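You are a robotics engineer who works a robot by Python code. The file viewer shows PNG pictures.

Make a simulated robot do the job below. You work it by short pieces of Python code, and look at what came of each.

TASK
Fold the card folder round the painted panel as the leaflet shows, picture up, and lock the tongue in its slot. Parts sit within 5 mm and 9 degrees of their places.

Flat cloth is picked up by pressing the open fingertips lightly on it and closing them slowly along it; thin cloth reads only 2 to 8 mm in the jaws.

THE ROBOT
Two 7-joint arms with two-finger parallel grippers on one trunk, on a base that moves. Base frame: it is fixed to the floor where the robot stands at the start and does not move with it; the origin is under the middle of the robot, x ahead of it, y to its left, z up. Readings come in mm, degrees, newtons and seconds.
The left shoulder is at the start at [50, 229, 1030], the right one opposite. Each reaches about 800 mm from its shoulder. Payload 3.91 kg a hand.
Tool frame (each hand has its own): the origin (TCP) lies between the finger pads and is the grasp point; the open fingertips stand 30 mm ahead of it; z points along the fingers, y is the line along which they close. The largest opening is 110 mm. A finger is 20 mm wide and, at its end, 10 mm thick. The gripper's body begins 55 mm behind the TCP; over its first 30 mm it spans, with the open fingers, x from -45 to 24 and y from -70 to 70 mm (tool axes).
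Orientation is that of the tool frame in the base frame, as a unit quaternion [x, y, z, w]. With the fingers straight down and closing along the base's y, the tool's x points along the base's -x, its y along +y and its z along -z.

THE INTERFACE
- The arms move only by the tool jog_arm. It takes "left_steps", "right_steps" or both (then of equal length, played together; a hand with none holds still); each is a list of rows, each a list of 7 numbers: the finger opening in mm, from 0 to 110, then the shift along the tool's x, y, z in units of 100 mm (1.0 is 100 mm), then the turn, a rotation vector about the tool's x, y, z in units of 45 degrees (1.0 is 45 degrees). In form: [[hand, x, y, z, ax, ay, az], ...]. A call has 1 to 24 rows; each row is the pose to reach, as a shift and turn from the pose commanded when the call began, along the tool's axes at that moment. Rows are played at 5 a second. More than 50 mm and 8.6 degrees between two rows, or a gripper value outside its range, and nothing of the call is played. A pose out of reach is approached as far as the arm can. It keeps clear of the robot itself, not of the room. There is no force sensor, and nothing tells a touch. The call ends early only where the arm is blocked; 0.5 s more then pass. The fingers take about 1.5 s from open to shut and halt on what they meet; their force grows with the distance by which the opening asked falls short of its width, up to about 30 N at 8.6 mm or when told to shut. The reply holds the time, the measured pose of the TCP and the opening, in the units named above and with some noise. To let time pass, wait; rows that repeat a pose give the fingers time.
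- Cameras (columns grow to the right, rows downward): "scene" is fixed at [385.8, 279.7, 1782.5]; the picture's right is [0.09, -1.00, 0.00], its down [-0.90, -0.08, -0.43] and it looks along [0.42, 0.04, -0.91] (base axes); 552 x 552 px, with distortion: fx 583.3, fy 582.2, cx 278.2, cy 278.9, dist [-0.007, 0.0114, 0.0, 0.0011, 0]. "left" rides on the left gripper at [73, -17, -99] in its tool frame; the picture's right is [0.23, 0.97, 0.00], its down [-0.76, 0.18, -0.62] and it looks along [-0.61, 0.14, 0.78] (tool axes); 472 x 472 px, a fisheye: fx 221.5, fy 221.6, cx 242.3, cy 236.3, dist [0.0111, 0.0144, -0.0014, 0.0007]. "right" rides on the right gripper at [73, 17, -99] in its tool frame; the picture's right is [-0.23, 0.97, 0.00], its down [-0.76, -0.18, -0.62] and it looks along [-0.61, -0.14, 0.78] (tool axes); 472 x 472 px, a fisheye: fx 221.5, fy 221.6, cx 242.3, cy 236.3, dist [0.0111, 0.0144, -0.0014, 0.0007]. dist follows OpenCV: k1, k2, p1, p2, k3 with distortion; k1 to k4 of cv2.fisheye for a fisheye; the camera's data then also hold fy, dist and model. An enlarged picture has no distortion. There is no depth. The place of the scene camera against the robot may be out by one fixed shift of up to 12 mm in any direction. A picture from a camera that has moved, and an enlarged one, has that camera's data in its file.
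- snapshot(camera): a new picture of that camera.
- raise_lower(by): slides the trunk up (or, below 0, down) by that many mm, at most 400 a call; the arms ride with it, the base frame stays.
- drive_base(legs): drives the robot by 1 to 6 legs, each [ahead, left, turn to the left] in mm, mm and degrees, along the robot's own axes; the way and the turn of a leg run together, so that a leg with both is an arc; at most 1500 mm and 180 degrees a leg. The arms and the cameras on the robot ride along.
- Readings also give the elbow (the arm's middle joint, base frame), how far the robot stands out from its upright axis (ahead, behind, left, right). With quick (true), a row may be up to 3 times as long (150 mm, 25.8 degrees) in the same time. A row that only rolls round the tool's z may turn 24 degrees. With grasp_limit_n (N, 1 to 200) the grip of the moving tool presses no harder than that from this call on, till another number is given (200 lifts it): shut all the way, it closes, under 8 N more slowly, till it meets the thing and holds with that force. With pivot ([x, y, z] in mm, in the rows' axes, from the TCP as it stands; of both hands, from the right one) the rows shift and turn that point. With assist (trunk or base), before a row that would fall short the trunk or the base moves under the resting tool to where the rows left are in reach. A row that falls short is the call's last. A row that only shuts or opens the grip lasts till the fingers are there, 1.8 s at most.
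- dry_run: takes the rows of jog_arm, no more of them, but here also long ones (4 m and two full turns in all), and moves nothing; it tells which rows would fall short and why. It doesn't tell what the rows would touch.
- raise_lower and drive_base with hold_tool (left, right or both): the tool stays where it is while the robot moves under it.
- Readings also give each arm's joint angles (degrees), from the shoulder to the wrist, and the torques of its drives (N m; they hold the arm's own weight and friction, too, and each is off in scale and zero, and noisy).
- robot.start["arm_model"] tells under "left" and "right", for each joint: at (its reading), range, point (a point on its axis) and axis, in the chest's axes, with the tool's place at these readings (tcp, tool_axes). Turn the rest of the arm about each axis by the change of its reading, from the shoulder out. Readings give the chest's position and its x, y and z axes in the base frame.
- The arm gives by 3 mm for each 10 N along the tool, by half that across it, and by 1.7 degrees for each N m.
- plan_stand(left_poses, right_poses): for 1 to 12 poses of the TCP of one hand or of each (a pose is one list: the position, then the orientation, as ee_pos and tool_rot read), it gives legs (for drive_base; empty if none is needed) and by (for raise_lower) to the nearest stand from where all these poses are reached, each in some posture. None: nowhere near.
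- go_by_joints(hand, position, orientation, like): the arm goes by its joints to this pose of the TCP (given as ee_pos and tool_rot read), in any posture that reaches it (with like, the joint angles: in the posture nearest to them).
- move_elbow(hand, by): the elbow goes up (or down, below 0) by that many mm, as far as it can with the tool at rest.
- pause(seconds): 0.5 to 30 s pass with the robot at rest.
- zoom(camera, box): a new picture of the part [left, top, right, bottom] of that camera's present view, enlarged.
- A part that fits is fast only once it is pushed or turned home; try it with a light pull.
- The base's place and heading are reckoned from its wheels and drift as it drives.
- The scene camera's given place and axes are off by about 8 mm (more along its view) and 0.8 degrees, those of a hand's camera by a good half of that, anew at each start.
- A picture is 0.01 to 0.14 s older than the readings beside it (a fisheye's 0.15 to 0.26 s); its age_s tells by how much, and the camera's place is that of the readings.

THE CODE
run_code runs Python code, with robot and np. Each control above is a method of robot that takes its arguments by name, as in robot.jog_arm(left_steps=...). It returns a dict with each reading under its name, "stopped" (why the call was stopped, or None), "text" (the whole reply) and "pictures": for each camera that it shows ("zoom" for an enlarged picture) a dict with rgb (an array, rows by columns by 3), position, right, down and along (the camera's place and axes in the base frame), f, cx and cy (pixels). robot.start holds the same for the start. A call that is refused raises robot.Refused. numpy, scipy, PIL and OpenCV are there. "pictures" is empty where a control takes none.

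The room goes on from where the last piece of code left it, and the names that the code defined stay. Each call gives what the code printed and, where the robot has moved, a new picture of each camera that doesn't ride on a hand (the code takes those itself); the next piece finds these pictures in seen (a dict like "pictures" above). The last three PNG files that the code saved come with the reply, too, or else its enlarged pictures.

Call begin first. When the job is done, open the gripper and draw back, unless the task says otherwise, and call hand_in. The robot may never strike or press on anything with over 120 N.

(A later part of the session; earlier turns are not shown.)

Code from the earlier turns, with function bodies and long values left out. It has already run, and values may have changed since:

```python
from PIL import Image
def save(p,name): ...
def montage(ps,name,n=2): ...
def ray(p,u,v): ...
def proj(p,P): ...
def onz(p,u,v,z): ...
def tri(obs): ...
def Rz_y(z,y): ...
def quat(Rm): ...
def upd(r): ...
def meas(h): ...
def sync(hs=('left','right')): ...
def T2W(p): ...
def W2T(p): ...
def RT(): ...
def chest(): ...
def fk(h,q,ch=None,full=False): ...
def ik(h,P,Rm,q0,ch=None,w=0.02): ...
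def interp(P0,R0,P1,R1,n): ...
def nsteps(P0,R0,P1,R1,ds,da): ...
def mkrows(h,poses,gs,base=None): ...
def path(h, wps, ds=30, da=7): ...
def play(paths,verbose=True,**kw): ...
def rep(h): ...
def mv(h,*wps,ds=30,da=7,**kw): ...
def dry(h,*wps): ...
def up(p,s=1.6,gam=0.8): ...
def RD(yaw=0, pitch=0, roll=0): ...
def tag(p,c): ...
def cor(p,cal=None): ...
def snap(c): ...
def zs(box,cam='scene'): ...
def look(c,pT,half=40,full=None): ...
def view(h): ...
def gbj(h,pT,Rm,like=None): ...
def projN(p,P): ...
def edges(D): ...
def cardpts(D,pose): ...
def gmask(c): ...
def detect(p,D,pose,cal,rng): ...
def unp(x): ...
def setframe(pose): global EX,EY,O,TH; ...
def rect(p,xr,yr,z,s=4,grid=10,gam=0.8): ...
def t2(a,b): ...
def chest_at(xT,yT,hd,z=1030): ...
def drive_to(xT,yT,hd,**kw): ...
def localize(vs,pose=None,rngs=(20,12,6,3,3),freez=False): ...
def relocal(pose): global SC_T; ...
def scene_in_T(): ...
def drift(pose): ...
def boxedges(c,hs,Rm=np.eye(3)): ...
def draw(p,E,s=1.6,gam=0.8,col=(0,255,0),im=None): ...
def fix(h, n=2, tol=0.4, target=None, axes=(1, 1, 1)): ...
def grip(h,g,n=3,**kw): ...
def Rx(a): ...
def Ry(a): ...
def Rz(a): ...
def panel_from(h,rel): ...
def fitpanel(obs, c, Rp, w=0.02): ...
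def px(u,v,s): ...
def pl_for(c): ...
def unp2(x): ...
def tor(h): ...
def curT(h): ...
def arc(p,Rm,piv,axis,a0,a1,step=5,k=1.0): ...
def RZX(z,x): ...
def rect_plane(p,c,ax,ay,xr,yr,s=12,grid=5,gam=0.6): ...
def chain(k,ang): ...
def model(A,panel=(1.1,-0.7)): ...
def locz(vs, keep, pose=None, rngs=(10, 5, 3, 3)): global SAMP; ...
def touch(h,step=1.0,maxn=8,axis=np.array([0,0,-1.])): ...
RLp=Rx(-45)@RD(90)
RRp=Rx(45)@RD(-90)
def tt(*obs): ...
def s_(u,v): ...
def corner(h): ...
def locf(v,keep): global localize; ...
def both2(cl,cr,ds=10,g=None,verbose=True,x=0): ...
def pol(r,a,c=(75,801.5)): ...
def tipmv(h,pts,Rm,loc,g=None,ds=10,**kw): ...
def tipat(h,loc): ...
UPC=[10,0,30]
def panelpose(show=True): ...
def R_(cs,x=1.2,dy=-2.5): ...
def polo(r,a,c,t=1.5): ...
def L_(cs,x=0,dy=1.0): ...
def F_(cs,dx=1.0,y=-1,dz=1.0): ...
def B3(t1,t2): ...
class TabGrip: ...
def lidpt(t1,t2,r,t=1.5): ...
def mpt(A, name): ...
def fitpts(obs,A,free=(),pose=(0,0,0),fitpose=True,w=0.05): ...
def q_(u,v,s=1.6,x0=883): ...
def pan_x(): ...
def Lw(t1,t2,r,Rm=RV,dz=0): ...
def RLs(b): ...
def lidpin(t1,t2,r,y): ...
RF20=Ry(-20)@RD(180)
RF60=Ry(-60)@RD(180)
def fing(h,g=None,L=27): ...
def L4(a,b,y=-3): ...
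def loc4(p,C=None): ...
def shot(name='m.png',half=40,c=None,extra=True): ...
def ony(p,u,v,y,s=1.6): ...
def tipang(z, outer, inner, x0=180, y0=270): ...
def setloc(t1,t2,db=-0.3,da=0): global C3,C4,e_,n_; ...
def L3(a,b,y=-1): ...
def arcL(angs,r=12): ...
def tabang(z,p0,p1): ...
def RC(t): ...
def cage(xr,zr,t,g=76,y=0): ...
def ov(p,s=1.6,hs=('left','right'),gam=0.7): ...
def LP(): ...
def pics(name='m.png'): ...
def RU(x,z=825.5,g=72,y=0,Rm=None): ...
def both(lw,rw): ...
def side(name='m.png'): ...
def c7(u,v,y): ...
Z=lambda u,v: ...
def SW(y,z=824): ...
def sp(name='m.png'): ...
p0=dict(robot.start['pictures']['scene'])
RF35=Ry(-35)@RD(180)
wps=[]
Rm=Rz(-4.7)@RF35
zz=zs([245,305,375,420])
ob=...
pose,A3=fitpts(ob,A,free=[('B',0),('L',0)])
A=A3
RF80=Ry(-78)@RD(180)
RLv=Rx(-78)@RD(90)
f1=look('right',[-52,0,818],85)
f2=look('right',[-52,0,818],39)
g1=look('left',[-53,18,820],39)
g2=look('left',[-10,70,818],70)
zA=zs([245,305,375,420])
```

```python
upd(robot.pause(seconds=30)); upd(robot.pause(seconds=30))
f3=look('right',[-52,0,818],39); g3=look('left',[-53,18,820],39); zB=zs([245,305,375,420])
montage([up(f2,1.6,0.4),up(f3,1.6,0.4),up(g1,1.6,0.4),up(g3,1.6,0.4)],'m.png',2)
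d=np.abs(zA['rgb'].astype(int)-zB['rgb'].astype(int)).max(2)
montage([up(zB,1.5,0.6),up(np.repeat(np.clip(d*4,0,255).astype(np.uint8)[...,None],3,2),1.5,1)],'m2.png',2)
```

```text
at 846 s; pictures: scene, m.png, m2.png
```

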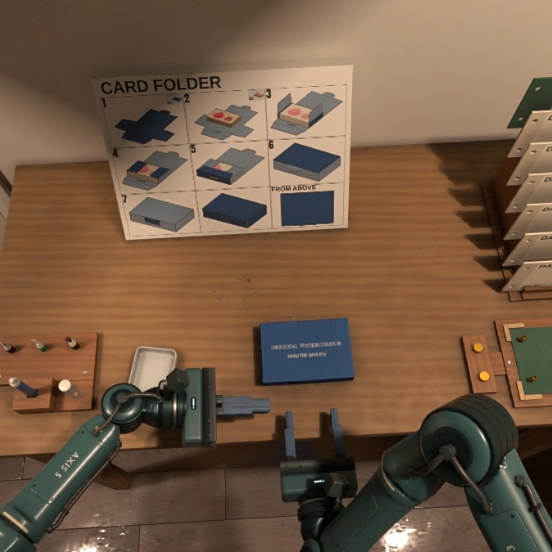

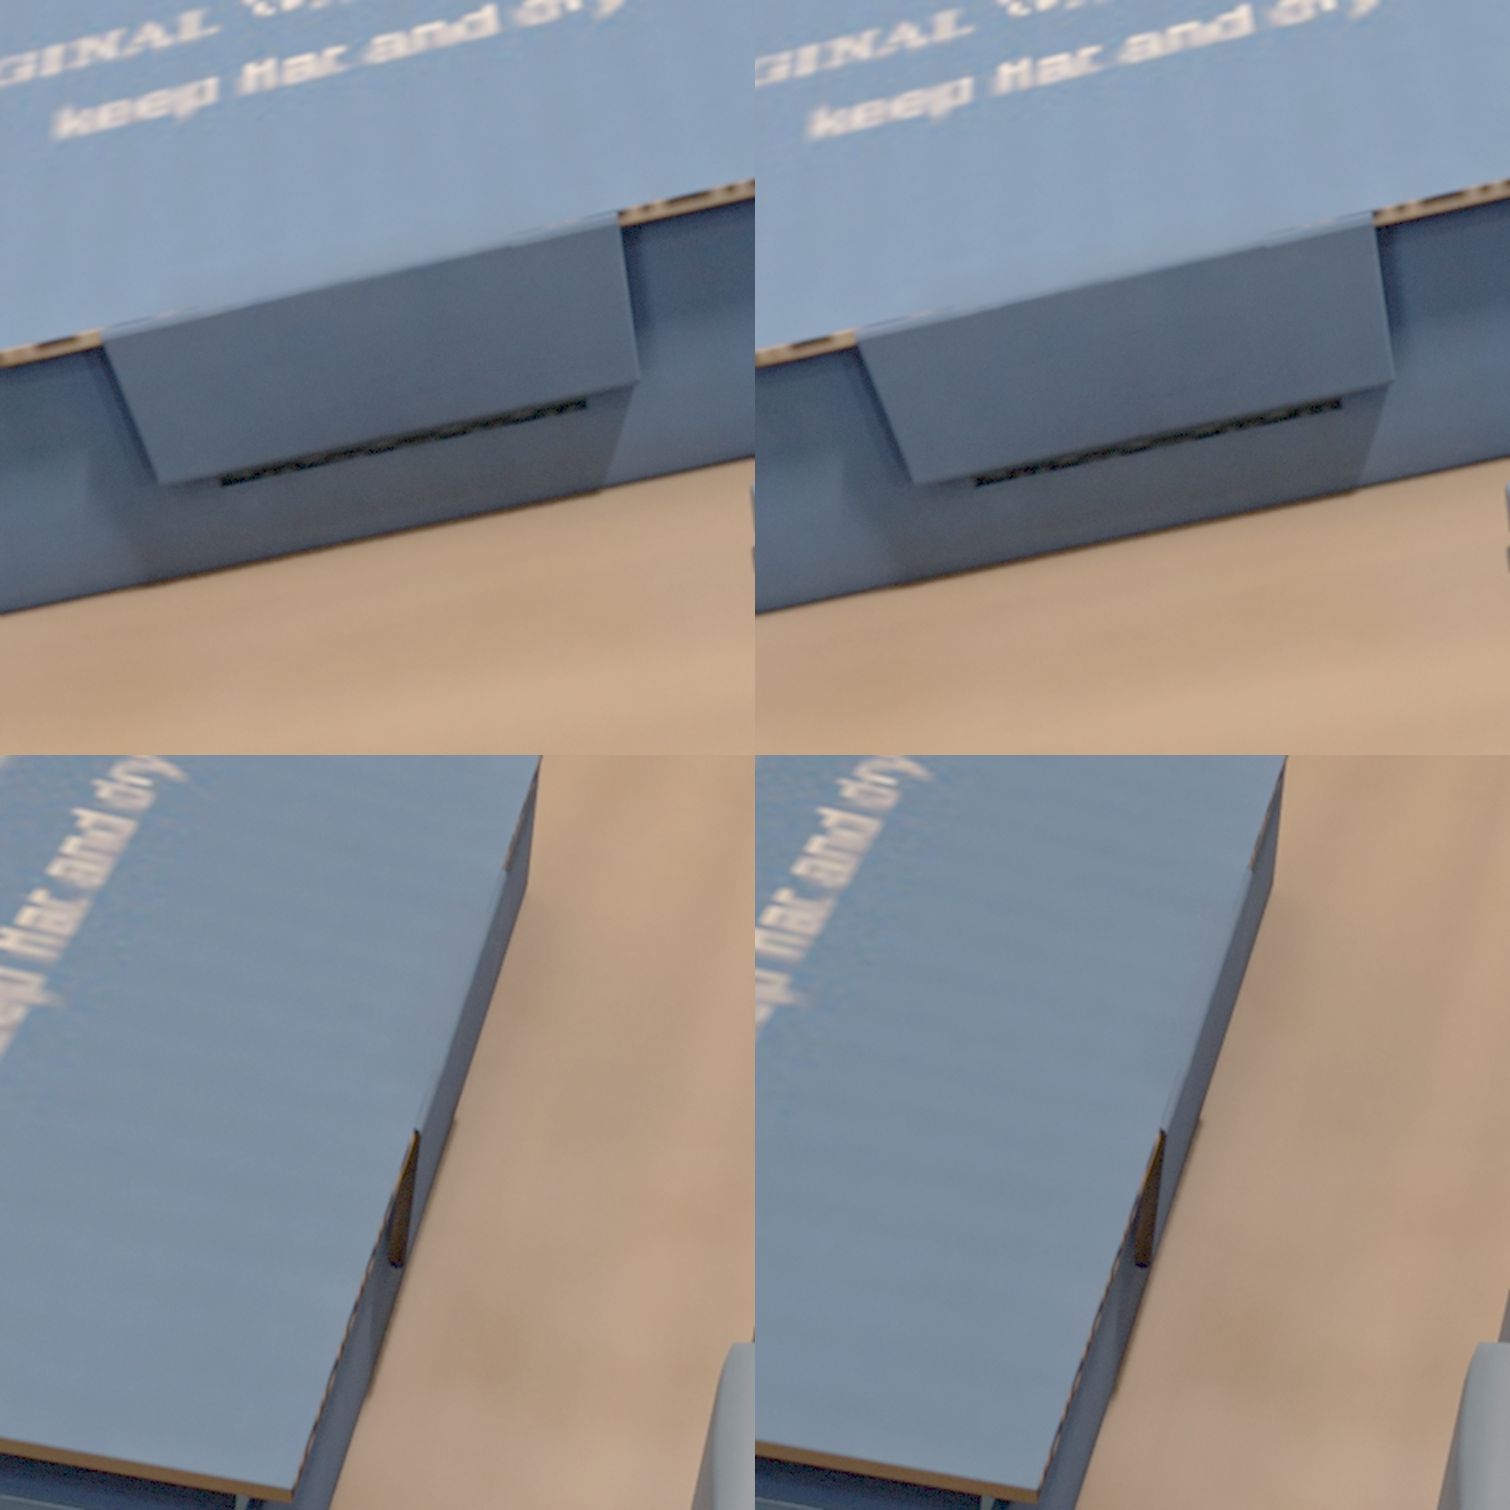

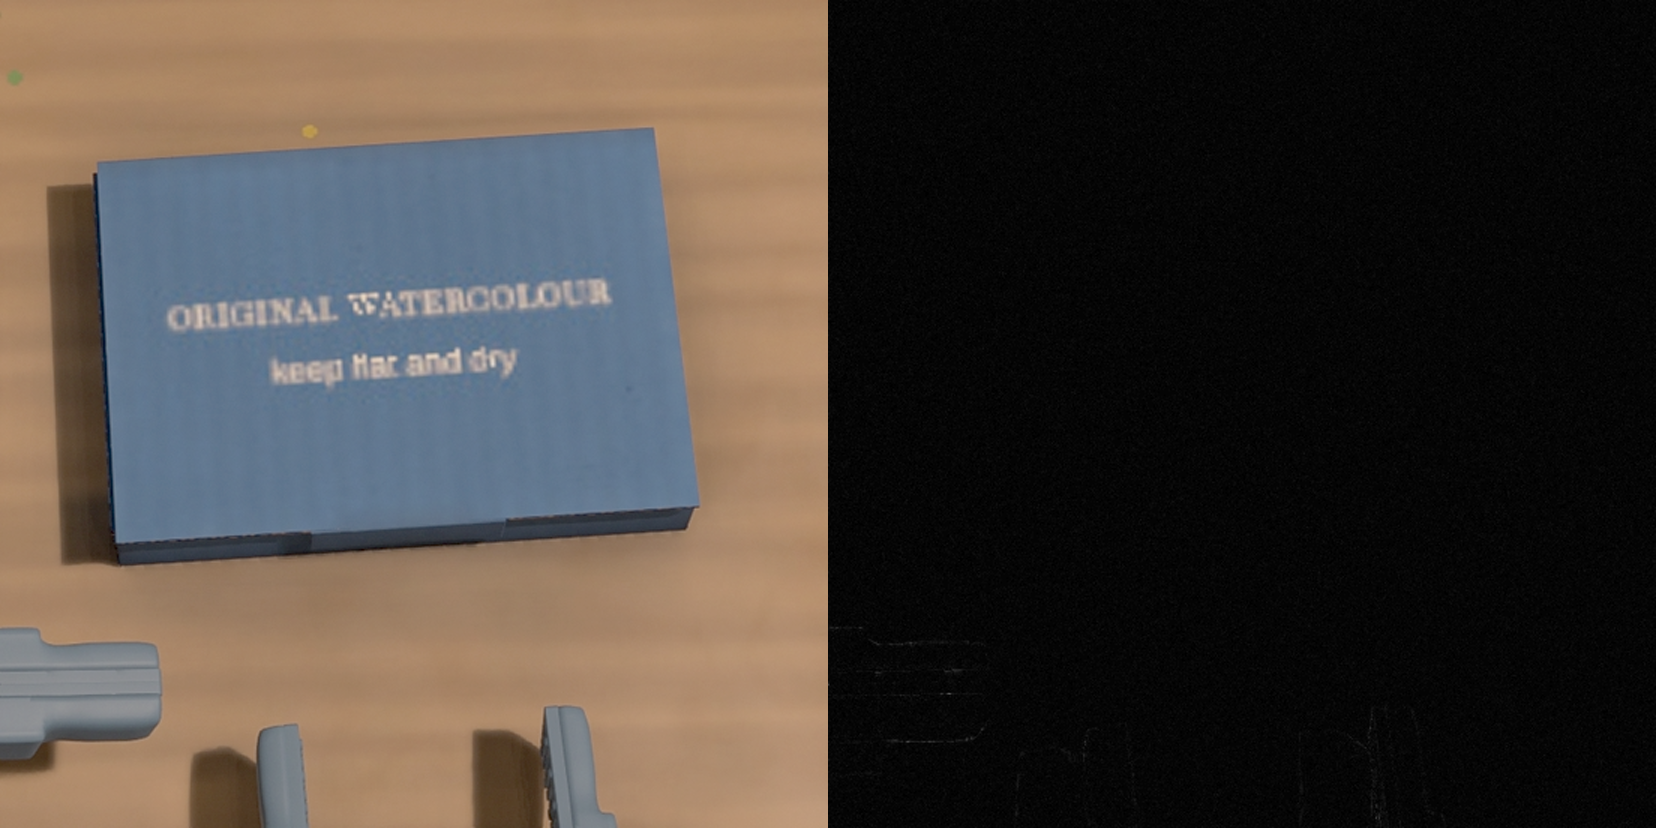

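```python
mv('left',((-100,150,930),RLp,40),((-130,210,1020),RLp,100),ds=20,da=6)
mv('right',((-135,-10,885),RF60,80),((-135,-90,950),RF20,100),((-130,-210,1020),RRp,100),ds=20,da=6)
upd(robot.pause(seconds=3))
pn=snap('scene'); zC=zs([245,305,375,420])
d=np.abs(zB['rgb'].astype(int)-zC['rgb'].astype(int)).max(2)
montage([up(p0,1.5),up(pn,1.5),up(zC,1.5,0.6),up(np.repeat(np.clip(d*4,0,255).astype(np.uint8)[...,None],3,2),1.5,1)],'m.png',2)
```

```text
left T [-130.5  208.8 1019.3] err [-0.5 -1.2 -0.7] aerr 0.3 grip 100.5 q [106.  65. -94.  99. -43.  76. -61.] elbowT [-395.  478. 1103.]
right T [-128.7 -211.4 1020.8] err [ 1.3 -1.4  0.8] aerr 0.3 grip 100.3 q [106.  69. -93. 109. -47.  69. -50.] elbowT [-357. -537. 1102.]
at 858 s; pictures: scene, m.png
```

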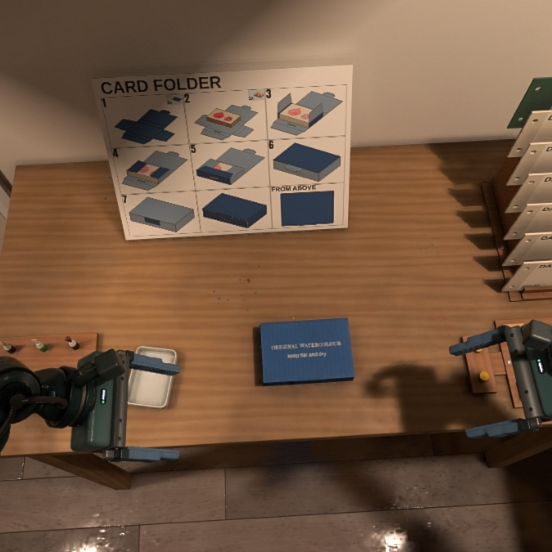

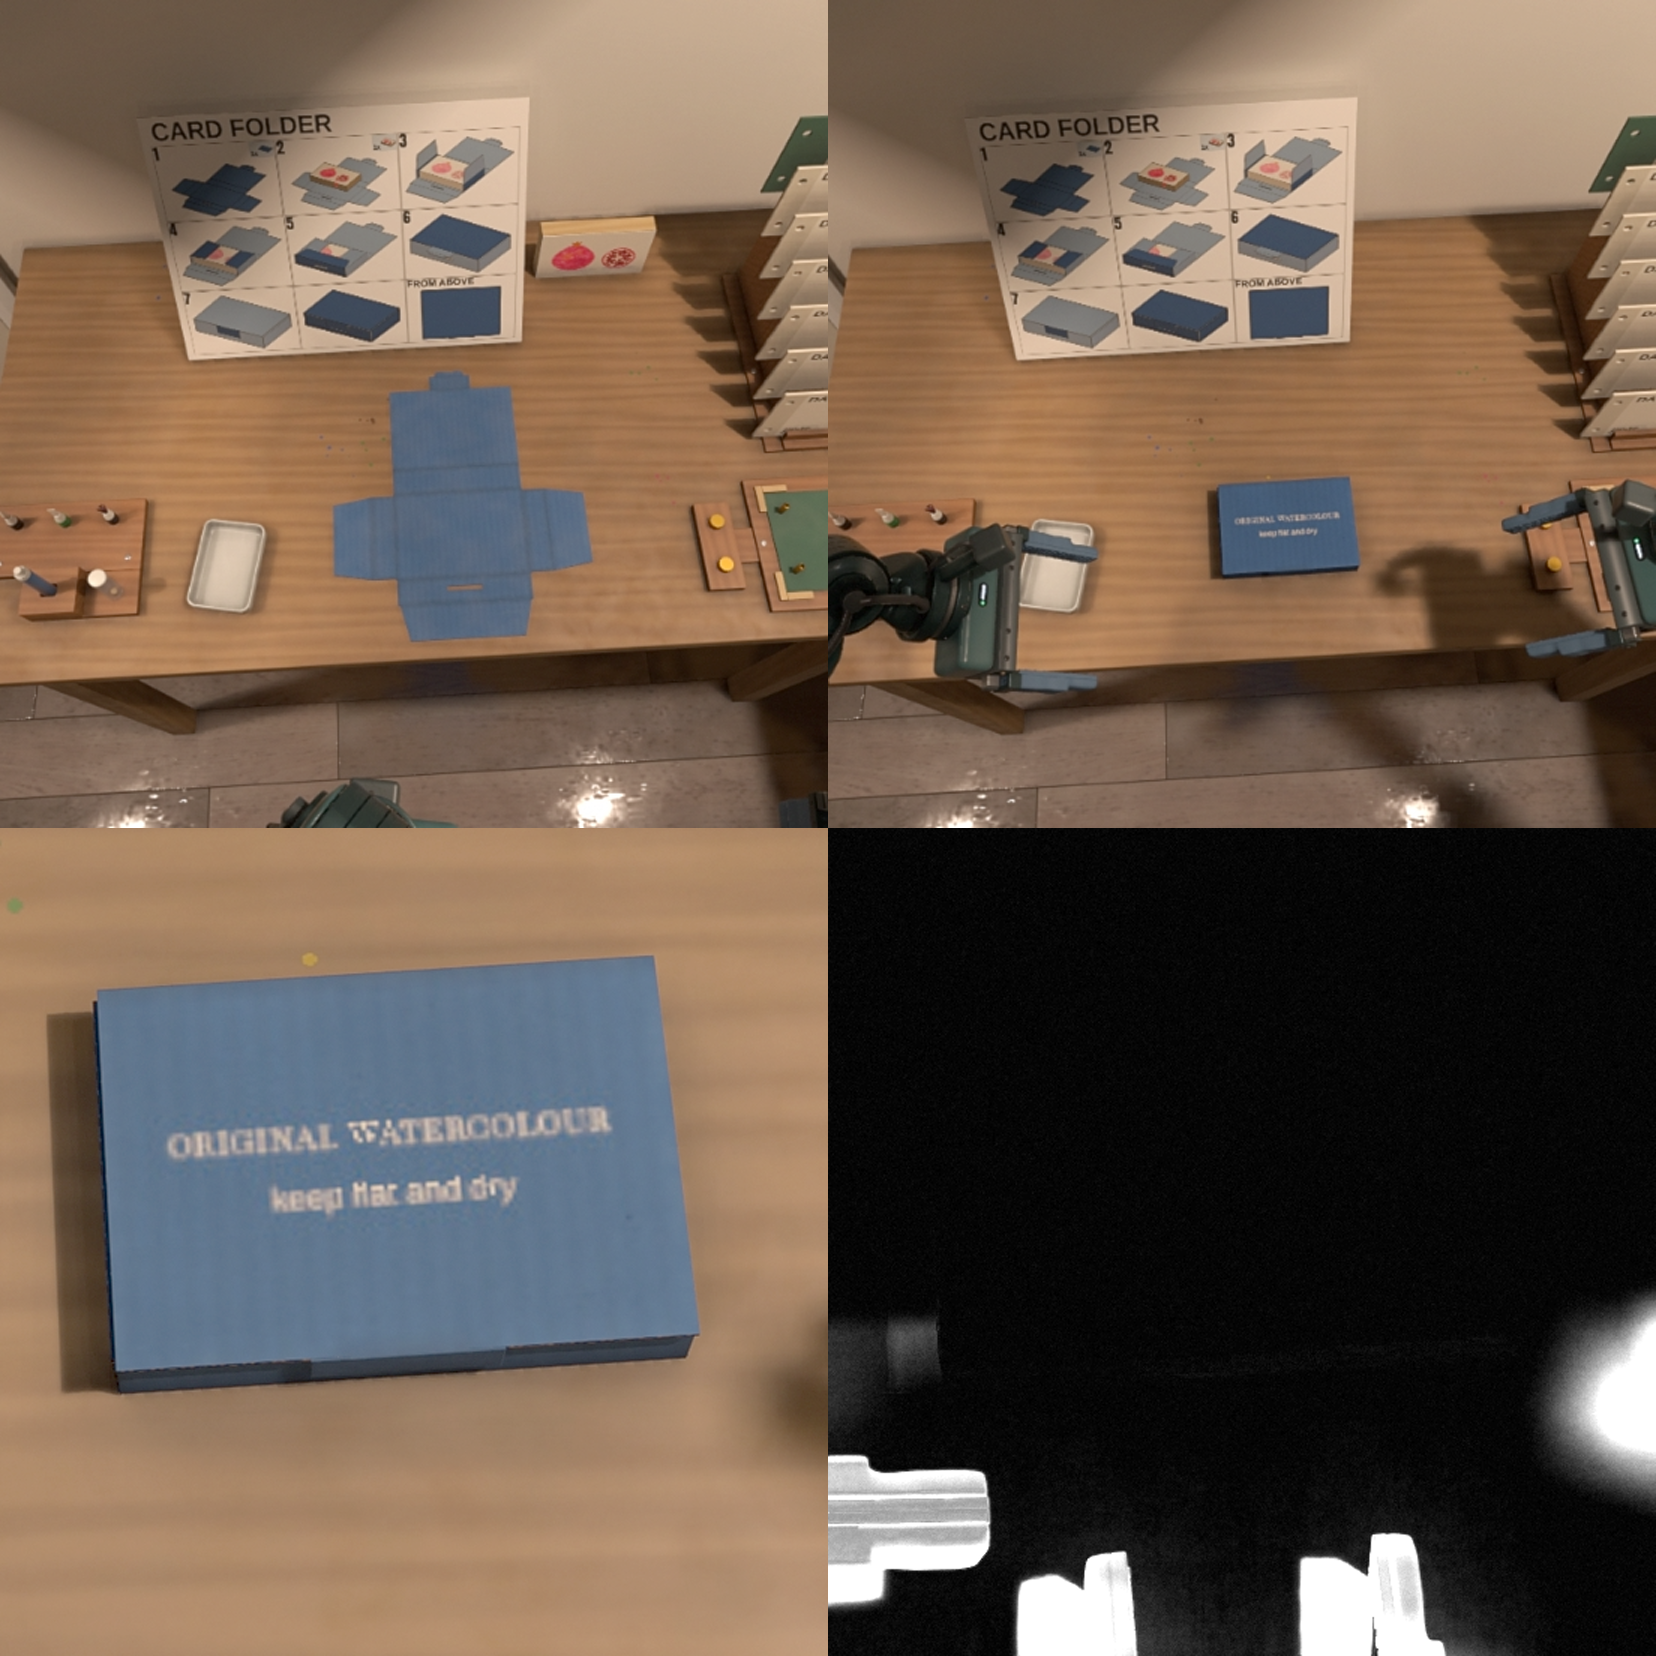

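Request:
hand_in()

```text
Handed in.
```

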